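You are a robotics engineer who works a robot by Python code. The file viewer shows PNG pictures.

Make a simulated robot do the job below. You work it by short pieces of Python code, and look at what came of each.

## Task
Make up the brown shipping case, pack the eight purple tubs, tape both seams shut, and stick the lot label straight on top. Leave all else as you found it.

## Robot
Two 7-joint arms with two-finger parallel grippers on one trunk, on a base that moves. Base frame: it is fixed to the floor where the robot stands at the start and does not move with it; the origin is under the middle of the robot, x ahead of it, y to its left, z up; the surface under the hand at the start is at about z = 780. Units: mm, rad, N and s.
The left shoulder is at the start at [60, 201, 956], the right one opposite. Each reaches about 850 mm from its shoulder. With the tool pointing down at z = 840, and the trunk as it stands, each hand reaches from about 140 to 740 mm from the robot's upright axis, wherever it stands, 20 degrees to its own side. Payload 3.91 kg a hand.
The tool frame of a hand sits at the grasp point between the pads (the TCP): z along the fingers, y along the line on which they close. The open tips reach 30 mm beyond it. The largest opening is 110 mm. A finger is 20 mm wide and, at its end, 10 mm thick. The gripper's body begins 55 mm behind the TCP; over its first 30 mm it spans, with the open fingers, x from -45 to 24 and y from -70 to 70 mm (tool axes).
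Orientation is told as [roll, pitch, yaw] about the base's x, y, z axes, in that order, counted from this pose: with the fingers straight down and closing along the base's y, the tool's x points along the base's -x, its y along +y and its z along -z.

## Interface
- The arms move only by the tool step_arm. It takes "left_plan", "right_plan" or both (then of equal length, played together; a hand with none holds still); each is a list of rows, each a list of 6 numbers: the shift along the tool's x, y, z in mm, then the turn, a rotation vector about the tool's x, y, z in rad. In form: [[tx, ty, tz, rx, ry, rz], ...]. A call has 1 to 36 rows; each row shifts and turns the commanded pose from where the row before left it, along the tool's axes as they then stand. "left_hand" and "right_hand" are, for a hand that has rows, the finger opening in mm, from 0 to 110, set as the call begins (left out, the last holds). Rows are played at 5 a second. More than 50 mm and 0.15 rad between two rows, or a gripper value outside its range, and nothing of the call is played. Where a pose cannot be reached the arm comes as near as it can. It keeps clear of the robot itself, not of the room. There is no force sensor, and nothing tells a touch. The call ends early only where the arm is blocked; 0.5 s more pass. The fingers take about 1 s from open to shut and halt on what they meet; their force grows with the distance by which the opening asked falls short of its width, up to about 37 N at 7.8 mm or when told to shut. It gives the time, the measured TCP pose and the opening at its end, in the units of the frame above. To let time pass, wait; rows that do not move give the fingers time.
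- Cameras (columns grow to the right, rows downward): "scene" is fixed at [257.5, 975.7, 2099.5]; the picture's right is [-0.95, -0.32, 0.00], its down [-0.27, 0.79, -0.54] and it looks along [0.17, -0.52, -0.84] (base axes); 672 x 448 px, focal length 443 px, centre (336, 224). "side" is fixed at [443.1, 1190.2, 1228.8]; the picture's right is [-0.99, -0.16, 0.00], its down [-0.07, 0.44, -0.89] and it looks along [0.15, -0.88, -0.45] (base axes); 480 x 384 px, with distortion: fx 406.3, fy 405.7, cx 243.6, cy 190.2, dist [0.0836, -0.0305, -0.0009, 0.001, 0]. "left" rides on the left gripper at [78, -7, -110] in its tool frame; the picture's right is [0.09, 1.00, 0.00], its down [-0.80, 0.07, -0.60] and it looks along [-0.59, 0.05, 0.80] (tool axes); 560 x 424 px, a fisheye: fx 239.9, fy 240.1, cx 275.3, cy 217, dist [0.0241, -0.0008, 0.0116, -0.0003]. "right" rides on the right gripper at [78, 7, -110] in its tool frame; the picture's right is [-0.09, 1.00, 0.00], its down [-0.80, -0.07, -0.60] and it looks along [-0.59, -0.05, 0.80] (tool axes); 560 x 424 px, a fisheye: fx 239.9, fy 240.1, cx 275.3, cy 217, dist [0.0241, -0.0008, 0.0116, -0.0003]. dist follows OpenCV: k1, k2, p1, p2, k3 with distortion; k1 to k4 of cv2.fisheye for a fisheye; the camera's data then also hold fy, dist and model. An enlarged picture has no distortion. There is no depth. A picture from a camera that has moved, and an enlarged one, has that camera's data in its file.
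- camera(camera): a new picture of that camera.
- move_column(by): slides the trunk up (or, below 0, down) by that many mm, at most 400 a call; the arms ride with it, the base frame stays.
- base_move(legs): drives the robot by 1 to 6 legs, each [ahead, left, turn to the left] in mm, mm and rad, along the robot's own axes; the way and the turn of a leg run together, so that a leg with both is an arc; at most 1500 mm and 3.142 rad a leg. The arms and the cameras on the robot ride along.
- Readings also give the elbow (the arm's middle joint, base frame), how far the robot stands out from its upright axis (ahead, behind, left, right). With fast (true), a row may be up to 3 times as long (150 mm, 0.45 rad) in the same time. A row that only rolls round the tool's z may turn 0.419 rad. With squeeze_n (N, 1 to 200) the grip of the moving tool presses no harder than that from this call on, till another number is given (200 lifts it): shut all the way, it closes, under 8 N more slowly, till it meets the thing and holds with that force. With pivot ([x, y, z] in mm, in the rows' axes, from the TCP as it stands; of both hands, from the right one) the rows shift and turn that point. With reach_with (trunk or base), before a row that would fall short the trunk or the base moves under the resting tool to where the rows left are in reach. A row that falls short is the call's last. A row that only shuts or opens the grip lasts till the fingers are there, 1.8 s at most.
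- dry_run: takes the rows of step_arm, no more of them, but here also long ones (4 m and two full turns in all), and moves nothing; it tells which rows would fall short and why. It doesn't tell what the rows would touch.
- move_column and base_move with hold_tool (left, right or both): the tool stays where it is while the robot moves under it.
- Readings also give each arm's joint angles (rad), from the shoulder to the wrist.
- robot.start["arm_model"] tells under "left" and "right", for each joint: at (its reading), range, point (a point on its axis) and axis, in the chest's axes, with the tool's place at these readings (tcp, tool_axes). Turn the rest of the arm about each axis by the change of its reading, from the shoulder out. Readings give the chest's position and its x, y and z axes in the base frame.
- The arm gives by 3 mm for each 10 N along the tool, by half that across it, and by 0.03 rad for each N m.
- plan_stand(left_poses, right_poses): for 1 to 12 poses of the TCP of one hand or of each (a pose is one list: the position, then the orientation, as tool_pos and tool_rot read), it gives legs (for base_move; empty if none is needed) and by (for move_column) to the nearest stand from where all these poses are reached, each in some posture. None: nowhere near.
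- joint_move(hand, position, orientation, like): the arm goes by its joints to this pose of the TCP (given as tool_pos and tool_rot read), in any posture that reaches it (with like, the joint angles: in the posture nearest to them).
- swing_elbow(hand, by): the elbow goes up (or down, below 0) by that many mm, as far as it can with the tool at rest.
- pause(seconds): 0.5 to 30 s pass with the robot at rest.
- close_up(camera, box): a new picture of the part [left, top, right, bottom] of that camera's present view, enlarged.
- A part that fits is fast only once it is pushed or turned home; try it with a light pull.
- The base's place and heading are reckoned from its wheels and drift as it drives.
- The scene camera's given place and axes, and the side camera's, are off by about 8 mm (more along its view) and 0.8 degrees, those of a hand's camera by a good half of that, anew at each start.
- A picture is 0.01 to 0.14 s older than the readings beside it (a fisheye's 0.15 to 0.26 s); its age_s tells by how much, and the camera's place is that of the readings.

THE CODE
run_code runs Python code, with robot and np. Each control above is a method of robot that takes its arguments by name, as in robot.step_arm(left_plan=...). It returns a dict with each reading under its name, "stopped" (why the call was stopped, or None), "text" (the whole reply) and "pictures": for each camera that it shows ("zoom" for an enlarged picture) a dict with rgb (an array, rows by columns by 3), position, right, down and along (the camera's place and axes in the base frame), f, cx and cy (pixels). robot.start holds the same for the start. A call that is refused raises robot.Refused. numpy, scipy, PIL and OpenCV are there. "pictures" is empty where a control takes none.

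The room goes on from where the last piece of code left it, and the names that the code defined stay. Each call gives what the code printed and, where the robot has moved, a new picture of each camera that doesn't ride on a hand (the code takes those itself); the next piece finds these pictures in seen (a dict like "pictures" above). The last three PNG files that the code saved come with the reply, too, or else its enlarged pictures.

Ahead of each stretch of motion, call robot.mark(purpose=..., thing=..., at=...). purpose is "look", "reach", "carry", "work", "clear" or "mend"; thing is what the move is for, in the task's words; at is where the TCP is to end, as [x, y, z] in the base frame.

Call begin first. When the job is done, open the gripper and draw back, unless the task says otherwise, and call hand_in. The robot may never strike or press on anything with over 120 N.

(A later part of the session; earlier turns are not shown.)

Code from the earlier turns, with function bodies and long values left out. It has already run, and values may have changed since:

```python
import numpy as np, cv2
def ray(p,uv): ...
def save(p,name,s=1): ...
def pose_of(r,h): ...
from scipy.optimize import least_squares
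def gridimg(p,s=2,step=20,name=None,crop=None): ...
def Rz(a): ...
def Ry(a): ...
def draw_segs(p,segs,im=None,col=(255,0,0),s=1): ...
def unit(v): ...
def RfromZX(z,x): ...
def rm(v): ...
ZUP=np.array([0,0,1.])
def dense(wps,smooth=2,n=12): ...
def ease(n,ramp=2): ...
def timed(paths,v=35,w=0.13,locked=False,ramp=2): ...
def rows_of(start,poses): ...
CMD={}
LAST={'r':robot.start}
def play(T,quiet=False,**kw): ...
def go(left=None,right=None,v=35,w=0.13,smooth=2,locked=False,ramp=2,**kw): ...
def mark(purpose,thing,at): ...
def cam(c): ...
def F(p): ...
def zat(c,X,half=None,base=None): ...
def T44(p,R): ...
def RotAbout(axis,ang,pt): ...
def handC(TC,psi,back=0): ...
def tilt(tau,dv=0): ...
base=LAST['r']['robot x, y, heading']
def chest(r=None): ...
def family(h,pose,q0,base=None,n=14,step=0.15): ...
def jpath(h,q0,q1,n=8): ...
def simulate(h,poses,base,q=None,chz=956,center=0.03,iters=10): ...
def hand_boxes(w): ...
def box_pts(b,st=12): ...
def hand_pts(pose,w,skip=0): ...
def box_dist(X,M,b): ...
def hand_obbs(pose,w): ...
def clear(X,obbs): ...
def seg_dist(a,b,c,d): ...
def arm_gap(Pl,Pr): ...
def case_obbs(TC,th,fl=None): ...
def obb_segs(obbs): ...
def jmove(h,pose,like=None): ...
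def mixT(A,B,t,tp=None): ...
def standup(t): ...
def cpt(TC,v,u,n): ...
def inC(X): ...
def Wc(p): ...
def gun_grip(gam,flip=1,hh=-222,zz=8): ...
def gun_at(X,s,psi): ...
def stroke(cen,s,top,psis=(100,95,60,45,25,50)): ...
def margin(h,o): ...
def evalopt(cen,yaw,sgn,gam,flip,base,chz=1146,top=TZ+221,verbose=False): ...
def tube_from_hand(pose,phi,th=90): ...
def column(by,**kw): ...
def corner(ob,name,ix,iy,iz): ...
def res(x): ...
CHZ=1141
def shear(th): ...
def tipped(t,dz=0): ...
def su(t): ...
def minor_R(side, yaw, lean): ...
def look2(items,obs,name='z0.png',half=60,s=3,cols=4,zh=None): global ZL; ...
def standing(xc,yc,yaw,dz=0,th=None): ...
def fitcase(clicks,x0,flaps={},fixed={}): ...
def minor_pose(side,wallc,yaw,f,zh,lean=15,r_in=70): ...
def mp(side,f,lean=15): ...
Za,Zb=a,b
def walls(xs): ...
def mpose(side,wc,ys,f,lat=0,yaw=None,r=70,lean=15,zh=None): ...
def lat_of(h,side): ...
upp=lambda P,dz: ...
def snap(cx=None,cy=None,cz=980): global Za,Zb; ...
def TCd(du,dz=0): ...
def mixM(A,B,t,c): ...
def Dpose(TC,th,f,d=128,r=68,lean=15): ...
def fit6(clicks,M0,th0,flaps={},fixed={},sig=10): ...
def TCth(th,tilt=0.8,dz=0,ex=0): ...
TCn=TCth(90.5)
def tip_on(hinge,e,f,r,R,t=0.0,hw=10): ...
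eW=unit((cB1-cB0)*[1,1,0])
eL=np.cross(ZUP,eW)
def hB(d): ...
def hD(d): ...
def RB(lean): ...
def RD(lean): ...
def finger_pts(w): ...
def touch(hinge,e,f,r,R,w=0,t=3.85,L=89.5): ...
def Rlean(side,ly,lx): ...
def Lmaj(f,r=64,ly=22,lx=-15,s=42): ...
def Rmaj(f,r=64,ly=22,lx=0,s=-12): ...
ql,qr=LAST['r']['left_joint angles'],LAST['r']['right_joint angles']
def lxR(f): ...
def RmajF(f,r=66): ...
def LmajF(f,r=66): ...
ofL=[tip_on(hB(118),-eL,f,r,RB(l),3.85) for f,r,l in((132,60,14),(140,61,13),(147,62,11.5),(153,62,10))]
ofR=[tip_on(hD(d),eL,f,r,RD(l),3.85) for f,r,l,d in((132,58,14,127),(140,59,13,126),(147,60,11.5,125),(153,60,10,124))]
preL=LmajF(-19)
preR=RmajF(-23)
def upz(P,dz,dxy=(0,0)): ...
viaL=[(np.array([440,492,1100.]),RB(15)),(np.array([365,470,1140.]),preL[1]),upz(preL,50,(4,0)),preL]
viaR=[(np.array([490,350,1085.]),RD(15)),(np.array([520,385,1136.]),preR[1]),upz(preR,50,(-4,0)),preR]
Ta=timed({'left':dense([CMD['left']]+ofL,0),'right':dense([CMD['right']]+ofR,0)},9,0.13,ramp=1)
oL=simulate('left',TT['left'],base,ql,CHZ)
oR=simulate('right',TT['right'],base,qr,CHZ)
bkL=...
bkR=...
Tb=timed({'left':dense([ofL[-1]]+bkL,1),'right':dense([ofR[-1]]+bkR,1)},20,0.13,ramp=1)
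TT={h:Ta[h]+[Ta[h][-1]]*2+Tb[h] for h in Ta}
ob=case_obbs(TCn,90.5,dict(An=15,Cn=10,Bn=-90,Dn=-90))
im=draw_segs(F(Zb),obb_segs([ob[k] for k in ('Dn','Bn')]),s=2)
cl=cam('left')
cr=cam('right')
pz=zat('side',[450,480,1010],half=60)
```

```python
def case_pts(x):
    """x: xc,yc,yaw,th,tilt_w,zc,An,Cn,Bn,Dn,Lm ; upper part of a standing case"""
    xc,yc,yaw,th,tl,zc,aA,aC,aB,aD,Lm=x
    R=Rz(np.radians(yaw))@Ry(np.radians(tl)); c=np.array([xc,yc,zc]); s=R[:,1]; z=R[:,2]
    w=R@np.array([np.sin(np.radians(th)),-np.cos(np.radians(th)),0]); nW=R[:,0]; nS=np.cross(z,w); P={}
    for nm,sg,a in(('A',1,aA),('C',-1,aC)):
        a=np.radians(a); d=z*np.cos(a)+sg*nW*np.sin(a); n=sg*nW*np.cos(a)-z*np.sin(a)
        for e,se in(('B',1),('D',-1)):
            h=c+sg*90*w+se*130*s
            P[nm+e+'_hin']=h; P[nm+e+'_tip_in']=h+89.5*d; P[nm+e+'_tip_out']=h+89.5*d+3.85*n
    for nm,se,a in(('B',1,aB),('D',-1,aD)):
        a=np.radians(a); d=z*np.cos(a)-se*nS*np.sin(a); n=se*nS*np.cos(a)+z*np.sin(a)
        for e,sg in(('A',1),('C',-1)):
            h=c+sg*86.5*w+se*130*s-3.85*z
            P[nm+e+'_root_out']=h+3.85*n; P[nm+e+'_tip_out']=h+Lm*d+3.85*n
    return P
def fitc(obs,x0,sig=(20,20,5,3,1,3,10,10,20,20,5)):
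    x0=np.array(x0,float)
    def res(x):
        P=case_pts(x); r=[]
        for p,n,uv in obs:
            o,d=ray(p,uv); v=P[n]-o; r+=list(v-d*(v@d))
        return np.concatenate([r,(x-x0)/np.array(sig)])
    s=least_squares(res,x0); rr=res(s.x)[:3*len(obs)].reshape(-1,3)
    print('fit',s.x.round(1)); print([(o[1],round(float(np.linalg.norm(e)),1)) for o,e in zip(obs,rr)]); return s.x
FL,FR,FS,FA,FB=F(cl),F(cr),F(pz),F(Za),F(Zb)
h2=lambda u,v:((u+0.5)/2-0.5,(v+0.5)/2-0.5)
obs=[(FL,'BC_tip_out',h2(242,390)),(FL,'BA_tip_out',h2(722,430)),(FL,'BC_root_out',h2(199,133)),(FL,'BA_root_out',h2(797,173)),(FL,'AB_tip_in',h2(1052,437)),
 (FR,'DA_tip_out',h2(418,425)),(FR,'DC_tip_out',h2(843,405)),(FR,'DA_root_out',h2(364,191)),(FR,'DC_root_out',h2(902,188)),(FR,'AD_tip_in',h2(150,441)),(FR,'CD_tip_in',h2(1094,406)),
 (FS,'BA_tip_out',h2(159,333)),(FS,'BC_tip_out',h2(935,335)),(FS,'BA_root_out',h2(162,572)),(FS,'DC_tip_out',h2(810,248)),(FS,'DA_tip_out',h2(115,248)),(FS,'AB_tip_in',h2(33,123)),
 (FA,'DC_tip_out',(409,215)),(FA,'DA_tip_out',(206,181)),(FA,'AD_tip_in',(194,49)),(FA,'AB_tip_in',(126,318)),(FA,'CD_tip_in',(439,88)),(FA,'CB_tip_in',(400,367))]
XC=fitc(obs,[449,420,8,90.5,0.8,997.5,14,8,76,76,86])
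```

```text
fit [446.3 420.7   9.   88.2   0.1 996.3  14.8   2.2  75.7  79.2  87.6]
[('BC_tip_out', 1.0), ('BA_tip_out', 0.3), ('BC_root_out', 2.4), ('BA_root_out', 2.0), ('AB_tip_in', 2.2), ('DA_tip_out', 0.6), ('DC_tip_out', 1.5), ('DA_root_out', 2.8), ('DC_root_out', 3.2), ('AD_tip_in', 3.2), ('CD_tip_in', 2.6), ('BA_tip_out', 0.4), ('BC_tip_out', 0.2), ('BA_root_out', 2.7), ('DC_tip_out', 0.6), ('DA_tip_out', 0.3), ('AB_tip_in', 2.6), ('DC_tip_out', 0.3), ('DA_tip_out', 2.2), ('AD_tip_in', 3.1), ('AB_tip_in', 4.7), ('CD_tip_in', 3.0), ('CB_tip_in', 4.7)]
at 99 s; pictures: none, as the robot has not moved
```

```python
def setcase(x):
    global cC,eW,eL
    cC=np.array([x[0],x[1],x[5]]); eW=Rz(np.radians(x[2]))[:,0]; eL=Rz(np.radians(x[2]))[:,1]
setcase(XC)
def cw(s,w,z): return cC+s*eL+w*eW+z*ZUP
def inc(X): d=np.asarray(X)-cC; return np.array([d@eL,d@eW,d[...,2]]).T
def cobbs(aA,aC,aB,aD,leg=True):
    M=T44(cC,np.stack([eW,eL,ZUP],1)); o={}
    o['body']=(M,(-93.85,93.85,-133.85,133.85,-217,0))
    o['An']=(M@RotAbout([0,1,0],np.radians(aA),[90,0,0]),(90,93.85,-132,132,0,89.5))
    o['Cn']=(M@RotAbout([0,1,0],-np.radians(aC),[-90,0,0]),(-93.85,-90,-132,132,0,89.5))
    o['Bn']=(M@RotAbout([1,0,0],np.radians(aB),[0,130,-3.85]),(-86.5,86.5,130,133.85,-3.85,83.7))
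    o['Dn']=(M@RotAbout([1,0,0],-np.radians(aD),[0,-130,-3.85]),(-86.5,86.5,-133.85,-130,-3.85,83.7))
    return o
def Rh(ls,lw,phi):
    """wrist leans by ls toward +s (left) and lw toward +w (far); tool x at angle phi from -w toward +s (0: camera to the robot, +90: camera to the left)"""
    z=-(ZUP+eL*np.tan(np.radians(ls))+eW*np.tan(np.radians(lw))); a=np.radians(phi)
    R0=RfromZX(-ZUP,-eW*np.cos(a)+eL*np.sin(a)); ax=np.cross(-ZUP,unit(z)); an=np.arcsin(np.linalg.norm(ax))
    return (rm(ax/max(np.linalg.norm(ax),1e-9)*an))@R0
def tipat(X,R,wd=0,fy=0):
    """the tip of finger fy (-1,+1; 0 both) over X, its lowest corner at X's height"""
    y=fy*(wd/2+5); c=np.array([0,y,30.]); hy=5 if fy else wd/2+10
    low=10*abs(R[2,0])+hy*abs(R[2,1])
    return (np.asarray(X)+low*ZUP-R@c,R)
print(inc(CMD['left'][0]+30*CMD['left'][1][:,2]),inc(CMD['right'][0]+30*CMD['right'][1][:,2]),inc(pose_of(LAST['r'],'left')[0]+30*CMD['left'][1][:,2]))
n=13; fr=ease(n,2)[0]; TR=[]; WR=[]
for k in range(n):
    t=fr[k]; wd=110*np.clip((0.2*(k+1)-0.05)/1.0,0,1); WR.append(wd)
    R=Rh(np.interp(t,[0,0.75,1],[-15,-13,-5]),0,-90+90*t)
    X=cw(np.interp(t,[0,1],[-72,-60]),np.interp(t,[0,1],[36,42]),np.interp(t,[0,0.4,1],[15,2,0]))
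    TR.append(tipat(X,R,wd,-1))
endR=tipat(cw(0,42,-3),Rh(0,0,0),110)
TR+=timed({'r':dense([TR[-1],endR],0)},10,0.04,ramp=1)['r']; WR+=[110]*(len(TR)-n)
endL=tipat(cw(80,-14,-2),Rh(34,0,90))
TL=timed({'l':dense([CMD['left'],endL],0)},12,0.06)['l']; TL+=[TL[-1]]*(len(TR)-len(TL))
ql,qr=LAST['r']['left_joint angles'],LAST['r']['right_joint angles']
oL=simulate('left',TL,base,ql,CHZ,center=0.005); oR=simulate('right',TR,base,qr,CHZ,center=0.005)
ob=cobbs(15,2,90,90)
for k,(a,b,x,y,wd) in enumerate(zip(TL,TR,oL,oR,WR)):
    Xa,Xb=hand_pts(a,max(0,40-20*k)),hand_pts(b,wd)
    f2=inc(b[0]+b[1]@[0,wd/2+5,30])
    print(k,inc(a[0]+30*a[1][:,2]).round(),round(x[1],1),round(box_dist(Xa,*ob['Cn'])),'|',b[0].round(),f2.round(),round(y[1],1),'An',round(box_dist(Xb,*ob['An'])),'Cn',round(box_dist(Xb,*ob['Cn'])),'gap',round(arm_gap(x[3],y[3])),round(clear(Xa,hand_obbs(b,wd))),'step',round(np.linalg.norm(b[0]-(TR[k-1] if k else CMD['right'])[0])))
print(oL[-1][0],oR[-1][0])
```

```text
[64.8   23.283 20.755] [-71.171  33.81   20.755] [59.586 22.962 20.755]
0 [66. 21. 20.] 0.0 55 | [ 481.  346. 1042.] [-70.  10.  17.] 0.0 An 32 Cn 55 gap 262 97 step 11
1 [67. 17. 18.] 0.0 51 | [ 470.  348. 1041.] [-64. -11.  17.] 0.0 An 41 Cn 43 gap 268 97 step 11
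2 [70. 11. 15.] 0.0 44 | [ 460.  354. 1040.] [-51. -31.  17.] 0.0 An 47 Cn 33 gap 274 96 step 12
3 [72.  5. 12.] 0.0 38 | [ 451.  363. 1039.] [-31. -47.  18.] 0.0 An 45 Cn 25 gap 278 92 step 13
4 [75. -2.  9.] 0.0 31 | [ 443.  375. 1039.] [ -8. -58.  21.] 0.0 An 43 Cn 17 gap 279 78 step 14
5 [77. -8.  6.] 0.0 25 | [ 445.  385. 1039.] [ 10. -52.  23.] 0.0 An 41 Cn 22 gap 284 60 step 10
6 [ 79. -12.   4.] 0.0 21 | [ 451.  393. 1040.] [ 23. -39.  25.] 0.0 An 40 Cn 33 gap 286 44 step 10
7 [ 80. -14.   4.] 0.0 19 | [ 457.  400. 1041.] [ 34. -25.  27.] 0.0 An 39 Cn 41 gap 285 35 step 10
8 [ 80. -14.   4.] 0.0 19 | [ 464.  406. 1041.] [43. -9. 28.] 0.0 An 39 Cn 45 gap 280 28 step 10
9 [ 80. -14.   4.] 0.0 19 | [ 472.  413. 1039.] [51.  7. 24.] 0.0 An 38 Cn 48 gap 268 24 step 10
10 [ 80. -14.   4.] 0.0 19 | [ 480.  420. 1035.] [57. 24. 18.] 0.0 An 34 Cn 52 gap 254 23 step 11
11 [ 80. -14.   4.] 0.0 19 | [ 485.  423. 1033.] [59. 36. 13.] 0.0 An 29 Cn 54 gap 246 30 step 7
12 [ 80. -14.   4.] 0.0 19 | [ 488.  424. 1032.] [60. 42. 11.] 0.0 An 27 Cn 55 gap 242 33 step 3
13 [ 80. -14.   4.] 0.0 19 | [ 488.  425. 1030.] [60. 42.  9.] 0.0 An 27 Cn 54 gap 239 32 step 2
14 [ 80. -14.   4.] 0.0 19 | [ 488.  426. 1028.] [60. 42.  4.] 0.0 An 26 Cn 52 gap 232 29 step 3
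15 [ 80. -14.   4.] 0.0 19 | [ 488.  427. 1025.] [60. 42. -1.] 0.0 An 26 Cn 51 gap 225 27 step 3
16 [ 80. -14.   4.] 0.0 19 | [ 488.  427. 1023.] [60. 42. -3.] 0.0 An 25 Cn 50 gap 221 25 step 2
[ 0.321  0.986  0.884  1.6   -0.751  0.761 -0.652] [-0.297  0.949 -0.106  1.139 -0.278  1.155  0.193]
at 99 s; pictures: none, as the robot has not moved
```

```python
TR2=TR[:11]+timed({'r':dense([TR[10],TR[12],endR],1)},8,0.1,ramp=1)['r']
TL2=TL[:len(TR2)]
mark('work','hold both bottom minor flaps down',endR[0])
r=play({'left':TL2,'right':TR2},left_hand=0,right_hand=110)
snap(); save(Za,'z0.png',1); save(Zb,'z1.png',1); save(cam('right'),'z2.png',2)
```

```text
Traceback (most recent call last):
  File "code91", line 4, in <module>
    r=play({'left':TL2,'right':TR2},left_hand=0,right_hand=110)
Refused: row 11 steps farther than a row can; nothing moved
at 99 s; pictures: scene, side
```

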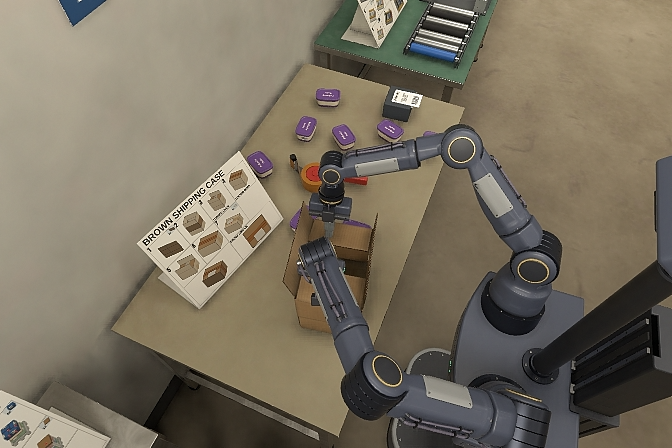

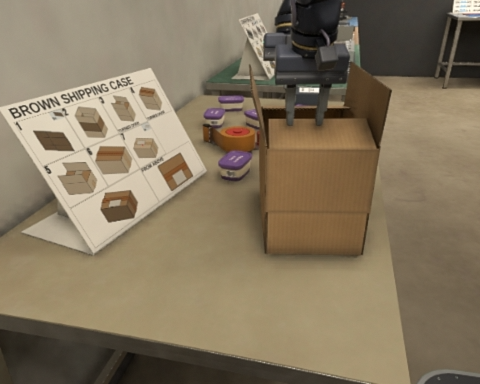

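```python
n=14; fr=ease(n,2)[0]; TR=[]
for k in range(n):
    t=fr[k]; wd=110*np.clip((0.2*(k+1)-0.05)/1.0,0,1)
    R=Rh(np.interp(t,[0,0.7,1],[-15,-13,-6]),0,-90+90*t)
    X=cw(np.interp(t,[0,1],[-72,-60]),np.interp(t,[0,1],[36,42]),np.interp(t,[0,0.4,1],[15,2,0]))
    TR.append(tipat(X,R,wd,-1))
TR2=TR[:12]+timed({'r':dense([TR[11],TR[13],endR],1)},8,0.1,ramp=1)['r']
TL2=(TL+[TL[-1]]*5)[:len(TR2)]
print(len(TR2),max(np.linalg.norm(x[3:]) for x in np.array(rows_of(CMD['right'],TR2))))
mark('work','hold both bottom minor flaps down',endR[0])
r=play({'left':TL2,'right':TR2},left_hand=0,right_hand=110)
snap(); save(Za,'z0.png',1); save(Zb,'z1.png',1); save(cam('right'),'z2.png',2)
```

```text
16 0.1352213072260831
left pos [ 417.4  510.9 1022.6] err [ 0.1 -3.2 -2.1] rot err [ 0.003  0.005 -0.002] w 0.0 q [ 0.33  1.    0.91  1.6  -0.79  0.77 -0.62] elbow [ 230.  871. 1281.]
right pos [ 488.5  427.6 1022.9] err [ 0.7  0.3 -0.4] rot err [-0.     0.002  0.003] w 110.1 q [-0.28  0.94 -0.07  1.15 -0.31  1.16  0.21] elbow [ 221.  322. 1354.]
t 103.5 base [-98.5, 525.2, -0.007] chest [-98.8, 526.5, 1142.4]
at 104 s; pictures: scene, side, z0.png, z1.png, z2.png
```

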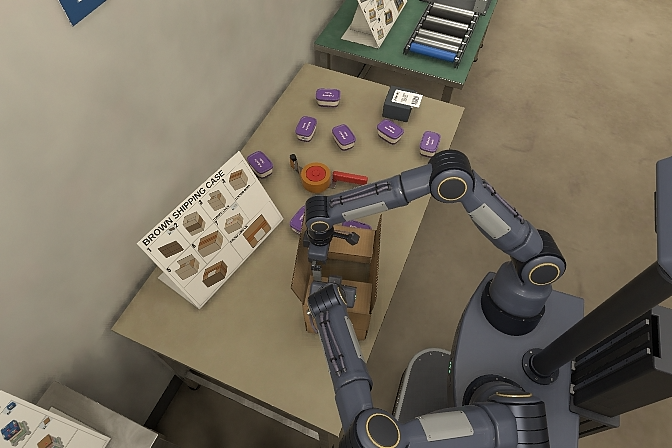

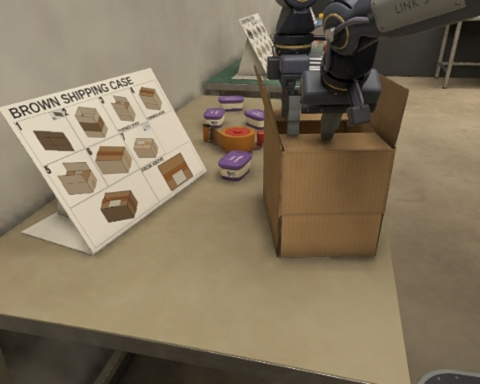

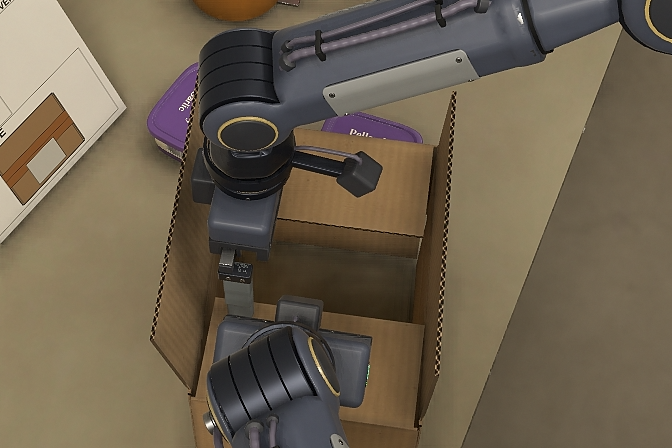

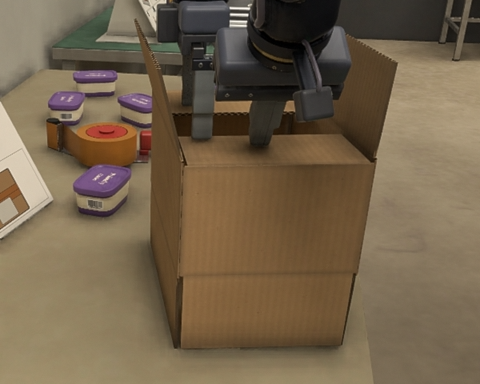

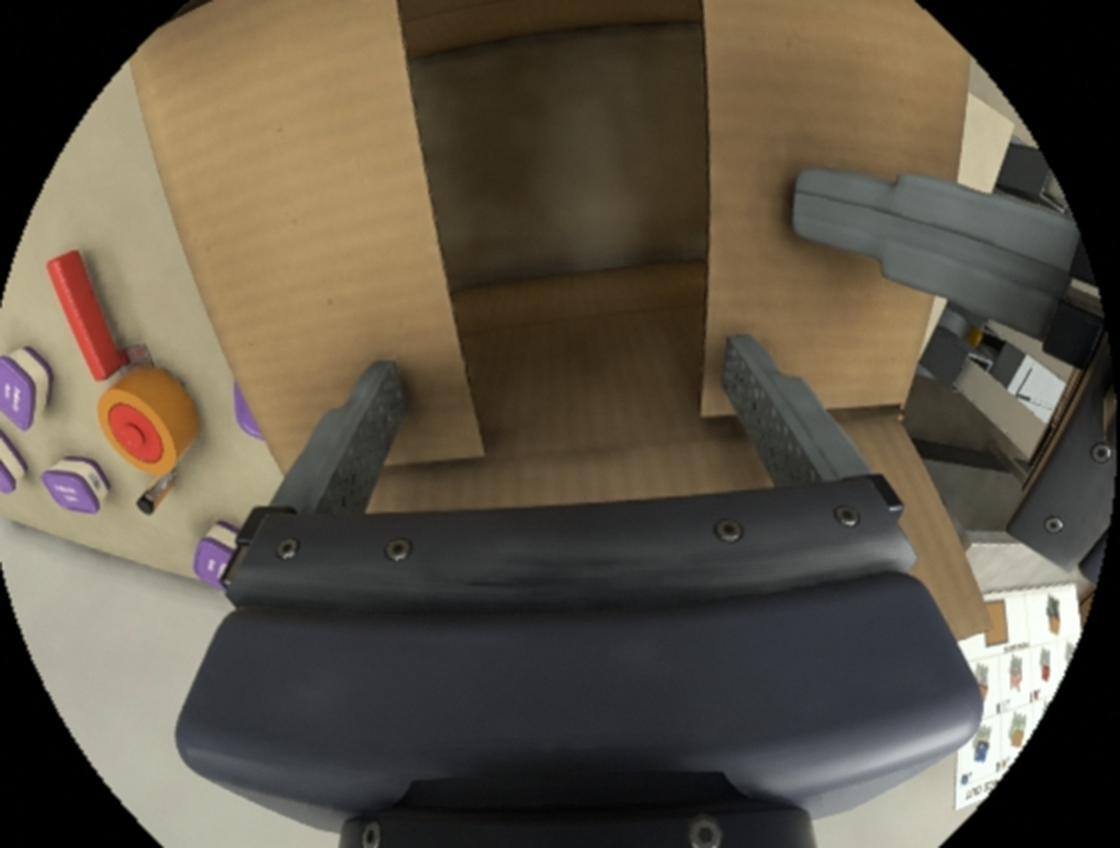

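```python
cr=cam('right'); cl=cam('left'); FR,FL,FA,FB=F(cr),F(cl),F(Za),F(Zb)
obs=[(FR,'DA_tip_out',h2(484,456)),(FR,'BA_tip_out',h2(702,415)),(FR,'BA_root_out',h2(899,406)),(FR,'AB_tip_in',h2(987,632)),
 (FA,'DC_tip_out',(422,236)),(FA,'BC_tip_out',(424,324)),(FA,'BA_tip_out',(216,298)),(FA,'CD_tip_in',(452,92)),(FA,'AB_tip_in',(156,340)),(FA,'CB_tip_in',(434,374)),(FA,'DC_root_out',(432,146)),(FA,'BC_root_out',(415,427)),(FA,'BA_root_out',(197,398)),
 (FB,'AB_tip_in',(138,19)),(FB,'CB_tip_out',(397,63)),(FB,'BA_root_out',(186,166)),(FB,'BC_root_out',(371,164))]
XC=fitc(obs,XC+[-12,0,4,0,0,0,0,0,15,12,0],sig=(30,30,8,3,1,2,10,10,20,20,0.5)); setcase(XC)
r=LAST['r']
for h in('left','right'):
    p,R=pose_of(r,h); print(h,inc(p+30*R[:,2]))
p,R=pose_of(r,'right'); print(inc(p+R@[0,60,30]),inc(p+R@[0,-60,30]))
ob=cobbs(*XC[6:10]); draw_segs(FA,obb_segs(ob.values()),s=1).save('z0.png'); draw_segs(FR,obb_segs(ob.values()),s=2).save('z1.png')
```

```text
fit [ 428.7  424.4   12.4   88.2   -3.7 1001.    21.8   -1.    96.8   97.4   88.2]
[('DA_tip_out', 3.7), ('BA_tip_out', 2.9), ('BA_root_out', 7.4), ('AB_tip_in', 7.4), ('DC_tip_out', 1.9), ('BC_tip_out', 3.9), ('BA_tip_out', 2.9), ('CD_tip_in', 3.2), ('AB_tip_in', 7.0), ('CB_tip_in', 4.6), ('DC_root_out', 1.5), ('BC_root_out', 2.6), ('BA_root_out', 7.1), ('AB_tip_in', 38.6), ('CB_tip_out', 2.5), ('BA_root_out', 13.8), ('BC_root_out', 4.3)]
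left [70.231  6.365 -3.284]
right [-9.743 58.992 -8.056]
[50.161 62.381 -8.056] [-69.647  55.602  -8.056]
at 104 s; pictures: z0.png, z1.png
```

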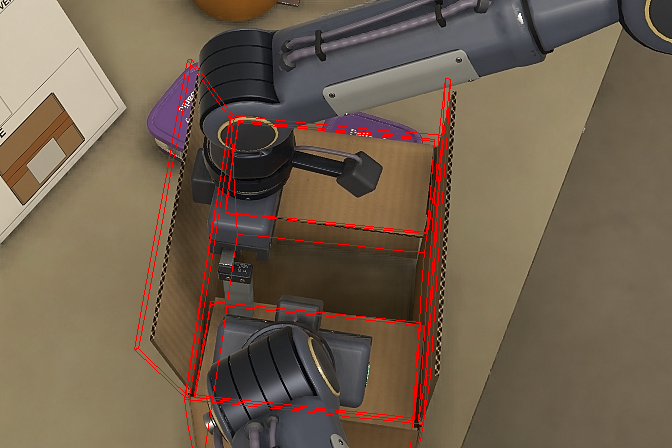

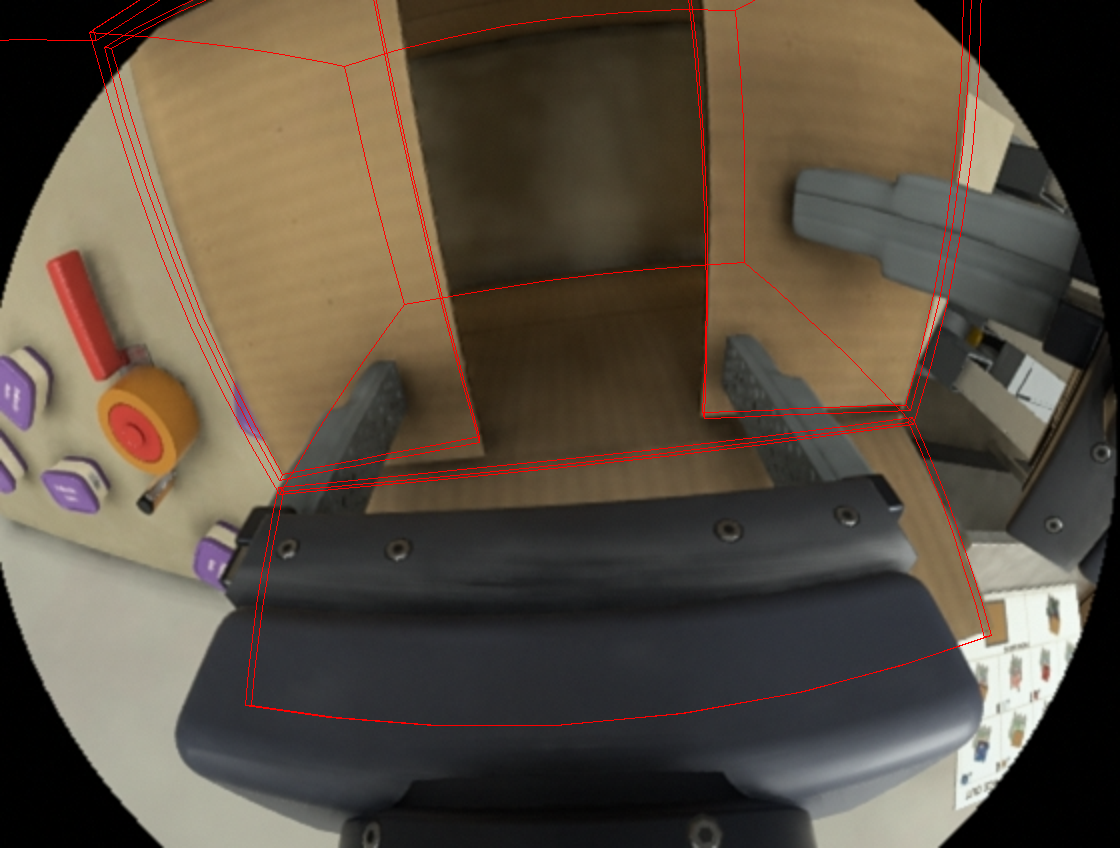

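```python
GEO=dict(hl=130.,hw=90.,ml=133.,Lf=89.5,mw=86.5,ins=3.85)
def case_pts(x,G=None):
    G=G or GEO
    xc,yc,yaw,th,tl,zc,aA,aC,aB,aD,Lm=x
    R=Rz(np.radians(yaw))@Ry(np.radians(tl)); c=np.array([xc,yc,zc]); s=R[:,1]; z=R[:,2]
    w=R@np.array([np.sin(np.radians(th)),-np.cos(np.radians(th)),0]); nW=R[:,0]; nS=np.cross(z,w); P={}
    for nm,sg,a in(('A',1,aA),('C',-1,aC)):
        a=np.radians(a); d=z*np.cos(a)+sg*nW*np.sin(a); n=sg*nW*np.cos(a)-z*np.sin(a)
        for e,se in(('B',1),('D',-1)):
            h=c+sg*G['hw']*w+se*G['ml']*s
            P[nm+e+'_hin']=h; P[nm+e+'_tip_in']=h+G['Lf']*d; P[nm+e+'_tip_out']=h+G['Lf']*d+3.85*n
    for nm,se,a in(('B',1,aB),('D',-1,aD)):
        a=np.radians(a); d=z*np.cos(a)-se*nS*np.sin(a); n=se*nS*np.cos(a)+z*np.sin(a)
        for e,sg in(('A',1),('C',-1)):
            h=c+sg*G['mw']*w+se*G['hl']*s-G['ins']*z
            P[nm+e+'_root_out']=h+1.9*n+1.9*se*nS; P[nm+e+'_tip_out']=h+Lm*d+1.9*n
    return P
obs=[o for o in obs if not(o[0] is FB and o[1]=='AB_tip_in')]
x0=np.array([432,424,12,88.2,0,997,15,2,92,92,87.6]); sg=np.array((30,30,8,3,1,2,10,10,20,20,3))
keys=['hl','hw','ml','Lf']
def res(y):
    G=dict(GEO); G.update(dict(zip(keys,y[11:]))); P=case_pts(y[:11],G); r=[]
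    for p,n,uv in obs:
        o,d=ray(p,uv); v=P[n]-o; r+=list(v-d*(v@d))
    return np.concatenate([r,(y[:11]-x0)/sg,(y[11:]-[130,90,133,89.5])/3])
s_=least_squares(res,np.concatenate([x0,[130,90,133,89.5]])); print(s_.x.round(1)); print(np.linalg.norm(res(s_.x)[:3*len(obs)].reshape(-1,3),axis=1).round(1))
XC=s_.x[:11]; GEO.update(dict(zip(keys,s_.x[11:]))); setcase(XC)
p,R=pose_of(r,'right'); print(inc(p+R@[0,60,30]),inc(p+R@[0,-60,30]))
p,R=pose_of(r,'left'); print(inc(p+30*R[:,2]))
```

```text
[429.1 425.4  12.7  88.1  -0.5 995.1  14.4   2.1  90.8  90.7  87.6 128.7  90.8 125.2  91.8]
[1.2 1.6 2.2 1.9 0.4 0.7 1.5 1.  1.2 0.1 0.4 1.4 1.4 1.  2.4 1. ]
[48.937 62.093 -2.233] [-70.829  54.603  -2.233]
[69.339  6.197  2.539]
at 104 s; pictures: none, as the robot has not moved
```

```python
def cobbs(aA,aC,aB,aD):
    M=T44(cC,np.stack([eW,eL,ZUP],1)); o={}
    o['body']=(M,(-94.5,94.5,-133,133,-217,0))
    o['An']=(M@RotAbout([0,1,0],np.radians(aA),[90.5,0,0]),(90.5,94.4,-126.5,126.5,0,91))
    o['Cn']=(M@RotAbout([0,1,0],-np.radians(aC),[-90.5,0,0]),(-94.4,-90.5,-126.5,126.5,0,91))
    o['Bn']=(M@RotAbout([1,0,0],np.radians(aB),[0,129,-3.85]),(-86.5,86.5,129,132.85,-3.85,83.7))
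    o['Dn']=(M@RotAbout([1,0,0],-np.radians(aD),[0,-129,-3.85]),(-86.5,86.5,-132.85,-129,-3.85,83.7))
    return o
OFFL=np.array([0,3.,1.])
def LC(f,r,s=50,ls=24,lw=-12):
    P=touch(cw(s,-90.5,0),eW,f,r,Rh(ls,lw,90),L=91); return (P[0]+OFFL,P[1])
pre=LC(-12,76)
p0,R0=CMD['left']
wl=[(p0+[0,4,45],R0),tipat(cw(68,-35,100),Rh(28,-5,90)),tipat(cw(55,-112,104),Rh(24,-12,90)),pre]
fold=[LC(f,r) for f,r in((0,76),(12,73),(24,69),(36,65),(48,62),(60,60),(72,58),(82,58),(89,58))]
T1=timed({'l':dense([CMD['left']]+wl,1)},28,0.13)['l']; T2=timed({'l':dense([pre]+fold,0)},14,0.13)['l']
ql,qr=r['left_joint angles'],r['right_joint angles']
oL=simulate('left',T1+T2,base,ql,CHZ,center=0.005); oR=simulate('right',[CMD['right']],base,qr,CHZ,center=0.005)
ob=cobbs(14,2,91,91)
for k,(a,x) in enumerate(zip(T1+T2,oL)):
    Xa=hand_pts(a,0)
    print(k,inc(a[0]+30*a[1][:,2]).round(),x[0].round(2),round(x[1],1),'Cn',round(box_dist(Xa,*ob['Cn'])),'gap',round(arm_gap(x[3],oR[0][3])),round(clear(Xa,hand_obbs(CMD['right'],110))))
```

```text
0 [73.  7. 13.] [ 0.33  0.99  0.92  1.6  -0.77  0.79 -0.63] 0.0 Cn 43 gap 221 26
1 [75.  7. 30.] [ 0.33  0.96  0.94  1.59 -0.75  0.82 -0.64] 0.0 Cn 45 gap 221 27
2 [74.  0. 53.] [ 0.31  0.9   0.95  1.6  -0.73  0.85 -0.59] 0.0 Cn 45 gap 219 28
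3 [ 72. -11.  75.] [ 0.27  0.83  0.95  1.63 -0.73  0.86 -0.51] 0.0 Cn 49 gap 215 38
4 [ 69. -28.  91.] [ 0.21  0.75  0.93  1.67 -0.74  0.86 -0.42] 0.0 Cn 52 gap 210 51
5 [ 66. -49. 102.] [ 0.15  0.69  0.91  1.73 -0.76  0.85 -0.32] 0.0 Cn 35 gap 204 44
6 [ 62. -72. 108.] [ 0.08  0.63  0.89  1.79 -0.79  0.84 -0.22] 0.0 Cn 16 gap 198 44
7 [ 58. -95. 106.] [ 0.01  0.59  0.86  1.85 -0.83  0.82 -0.11] 0.0 Cn 11 gap 192 57
8 [  54. -116.   96.] [-0.07  0.58  0.81  1.92 -0.89  0.78  0.01] 0.0 Cn 9 gap 189 66
9 [  53. -121.   80.] [-0.09  0.59  0.78  1.95 -0.94  0.74  0.06] 0.0 Cn 13 gap 191 64
10 [  53. -124.   71.] [-0.1   0.6   0.76  1.97 -0.96  0.72  0.08] 0.0 Cn 15 gap 192 65
11 [  53. -119.   73.] [-0.1   0.6   0.76  1.95 -0.95  0.72  0.06] 0.0 Cn 10 gap 191 62
12 [  53. -110.   75.] [-0.08  0.61  0.76  1.93 -0.94  0.73  0.03] 0.0 Cn 2 gap 189 57
13 [ 53. -97.  76.] [-0.06  0.63  0.76  1.89 -0.93  0.74 -0.02] 0.0 Cn -1 gap 186 52
14 [ 53. -83.  73.] [-0.05  0.65  0.75  1.86 -0.93  0.75 -0.05] 0.0 Cn -2 gap 184 50
15 [ 53. -71.  67.] [-0.03  0.67  0.74  1.84 -0.94  0.74 -0.08] 0.0 Cn 2 gap 182 42
16 [ 53. -60.  59.] [-0.03  0.7   0.73  1.82 -0.95  0.73 -0.1 ] 0.0 Cn 12 gap 181 35
17 [ 53. -50.  49.] [-0.02  0.73  0.71  1.8  -0.97  0.72 -0.11] 0.0 Cn 18 gap 180 32
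18 [ 53. -42.  38.] [-0.01  0.75  0.69  1.79 -0.99  0.7  -0.12] 0.0 Cn 6 gap 180 31
19 [ 53. -36.  25.] [-0.01  0.78  0.66  1.79 -1.01  0.67 -0.12] 0.0 Cn 1 gap 181 31
20 [ 53. -33.  16.] [-0.02  0.8   0.65  1.78 -1.03  0.65 -0.11] 0.0 Cn -1 gap 183 31
21 [ 53. -32.  12.] [-0.02  0.8   0.64  1.78 -1.03  0.64 -0.11] 0.0 Cn -2 gap 184 29
at 104 s; pictures: none, as the robot has not moved
```

```python
wl=[(p0+[0,4,45],R0),tipat(cw(68,-35,104),Rh(28,-5,90)),tipat(cw(55,-115,110),Rh(24,-12,90)),pre]
mark('reach','near long bottom flap of the case',pre[0])
r=go(left=wl,v=30,smooth=1)
snap(); save(Za,'z0.png',1); save(Zb,'z1.png',1)
cr=cam('right'); ob=cobbs(14,2,91,91); draw_segs(F(cr),obb_segs(ob.values()),s=2).save('z2.png'); draw_segs(F(Za),obb_segs(ob.values()),s=1).save('z0.png')
```

```text
left pos [ 289.3  456.5 1092.9] err [ 0.8 -3.6 -0.6] rot err [0.002 0.001 0.001] w 0.0 q [-0.1   0.62  0.78  1.96 -0.99  0.73  0.11] elbow [ 155.  800. 1406.]
right pos [ 488.4  427.4 1022.8] err [ 0.6  0.1 -0.5] rot err [0.003 0.004 0.005] w 110.1 q [-0.28  0.94 -0.07  1.15 -0.3   1.16  0.21] elbow [ 221.  322. 1354.]
t 106.1 base [-98.5, 525.2, -0.007] chest [-99.1, 526.2, 1142.5]
at 106 s; pictures: scene, side, z1.png, z2.png, z0.png
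```

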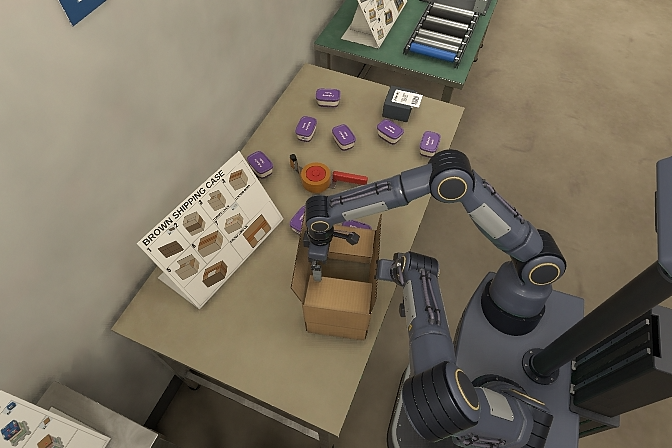

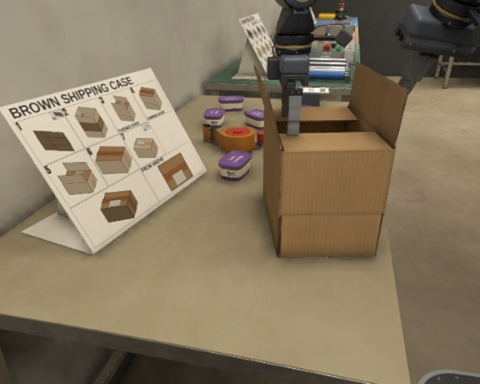

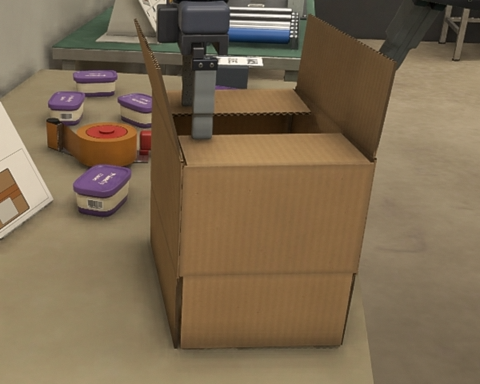

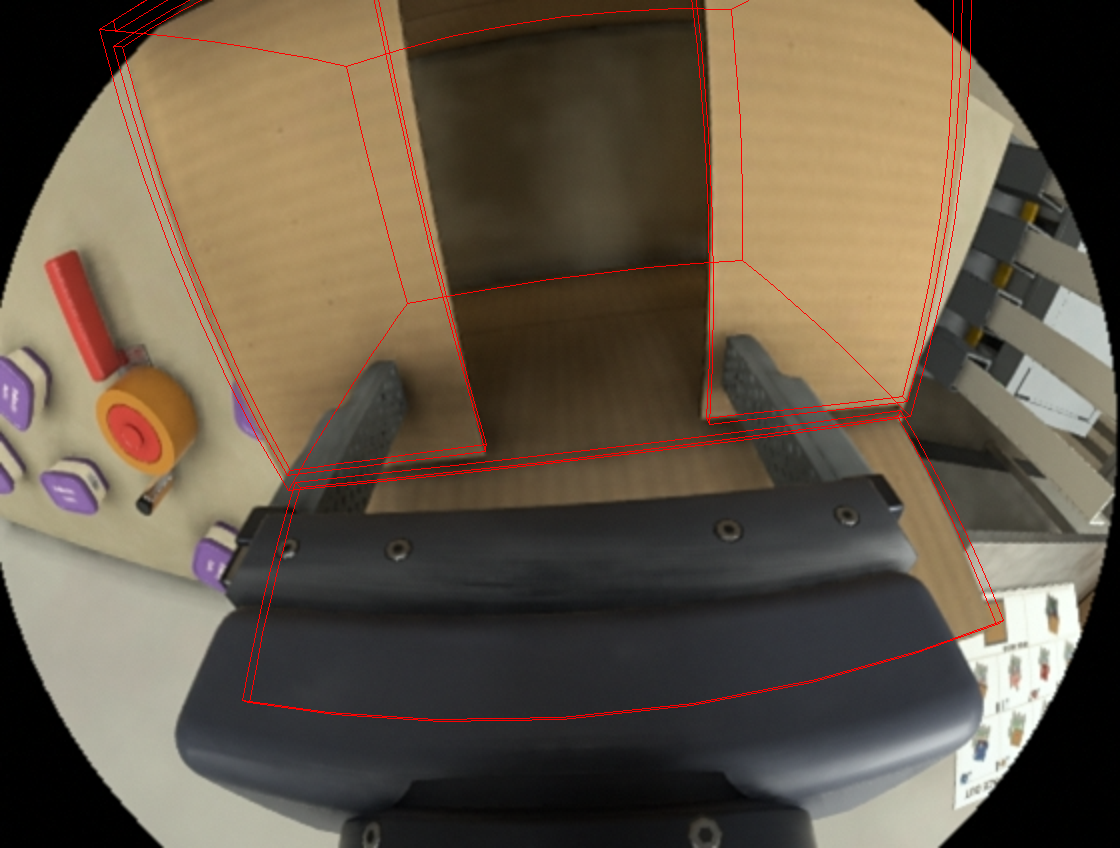

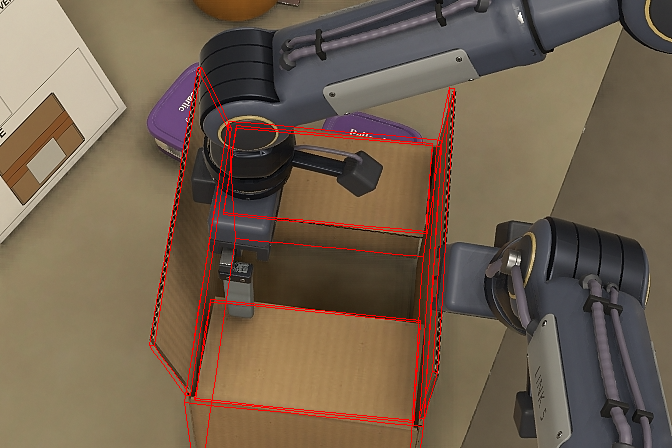

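```python
mark('work','near long bottom flap of the case',fold[-1][0])
r=go(left=fold,v=14,smooth=0)
snap(); save(Zb,'z1.png',1)
cr=cam('right'); ob=cobbs(14,-89,91,91); draw_segs(F(cr),obb_segs([ob[k] for k in('An','Cn','Bn','Dn')]),s=2).save('z2.png'); draw_segs(F(Za),obb_segs([ob[k] for k in('An','Cn','Bn','Dn')]),s=1).save('z0.png')
```

```text
left pos [ 377.2  476.9 1037.3] err [-0.8 -3.5  3.7] rot err [ 0.005 -0.006  0.001] w 0.0 q [ 0.    0.81  0.68  1.78 -1.08  0.68 -0.07] elbow [ 200.  801. 1357.]
right pos [ 488.1  427.4 1022.9] err [ 0.3  0.1 -0.4] rot err [0.003 0.004 0.005] w 110.1 q [-0.28  0.94 -0.07  1.15 -0.31  1.16  0.21] elbow [ 220.  325. 1354.]
t 108.6 base [-98.5, 525.2, -0.007] chest [-100.2, 525.3, 1140.7]
at 109 s; pictures: scene, side, z1.png, z2.png, z0.png
```

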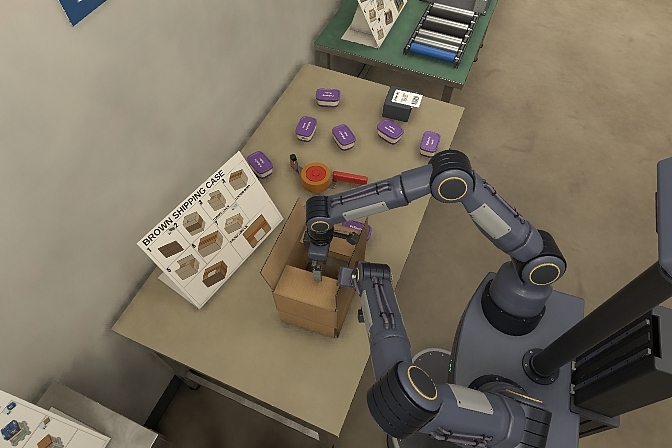

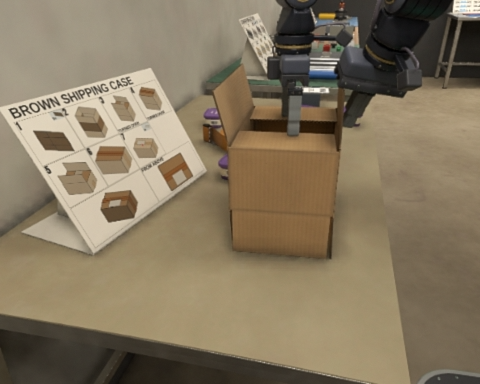

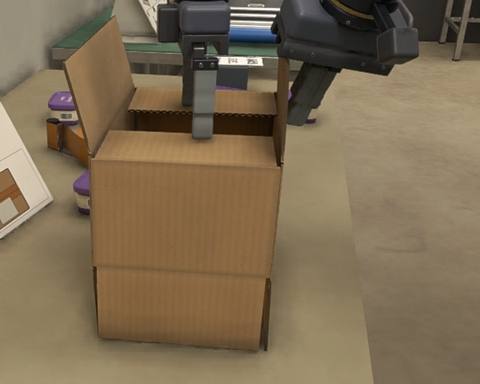

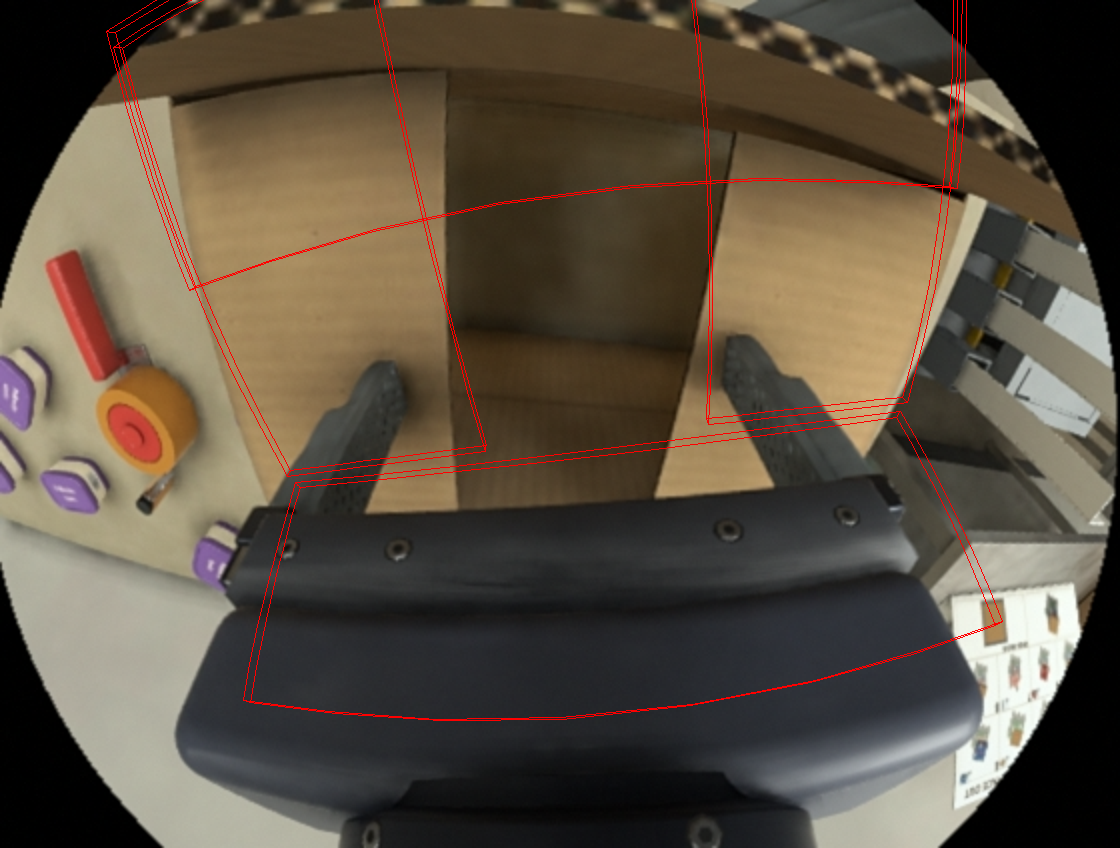

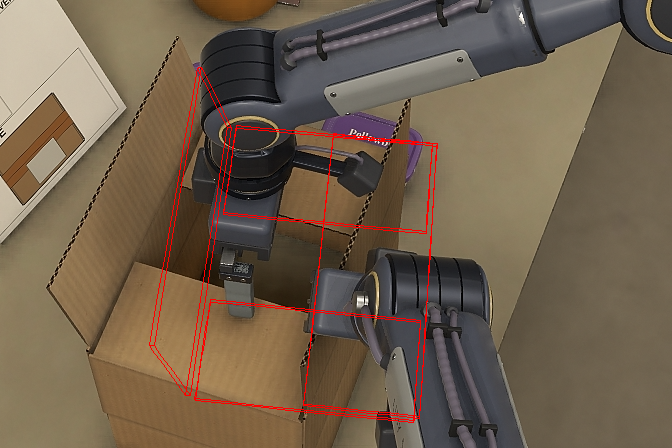

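```python
cl=cam('left'); save(cl,'z0.png',2)
gridimg(Za,2,20,'z1.png'); gridimg(Zb,2,20,'z2.png')
```

```text
at 109 s; pictures: z0.png, z1.png, z2.png
```

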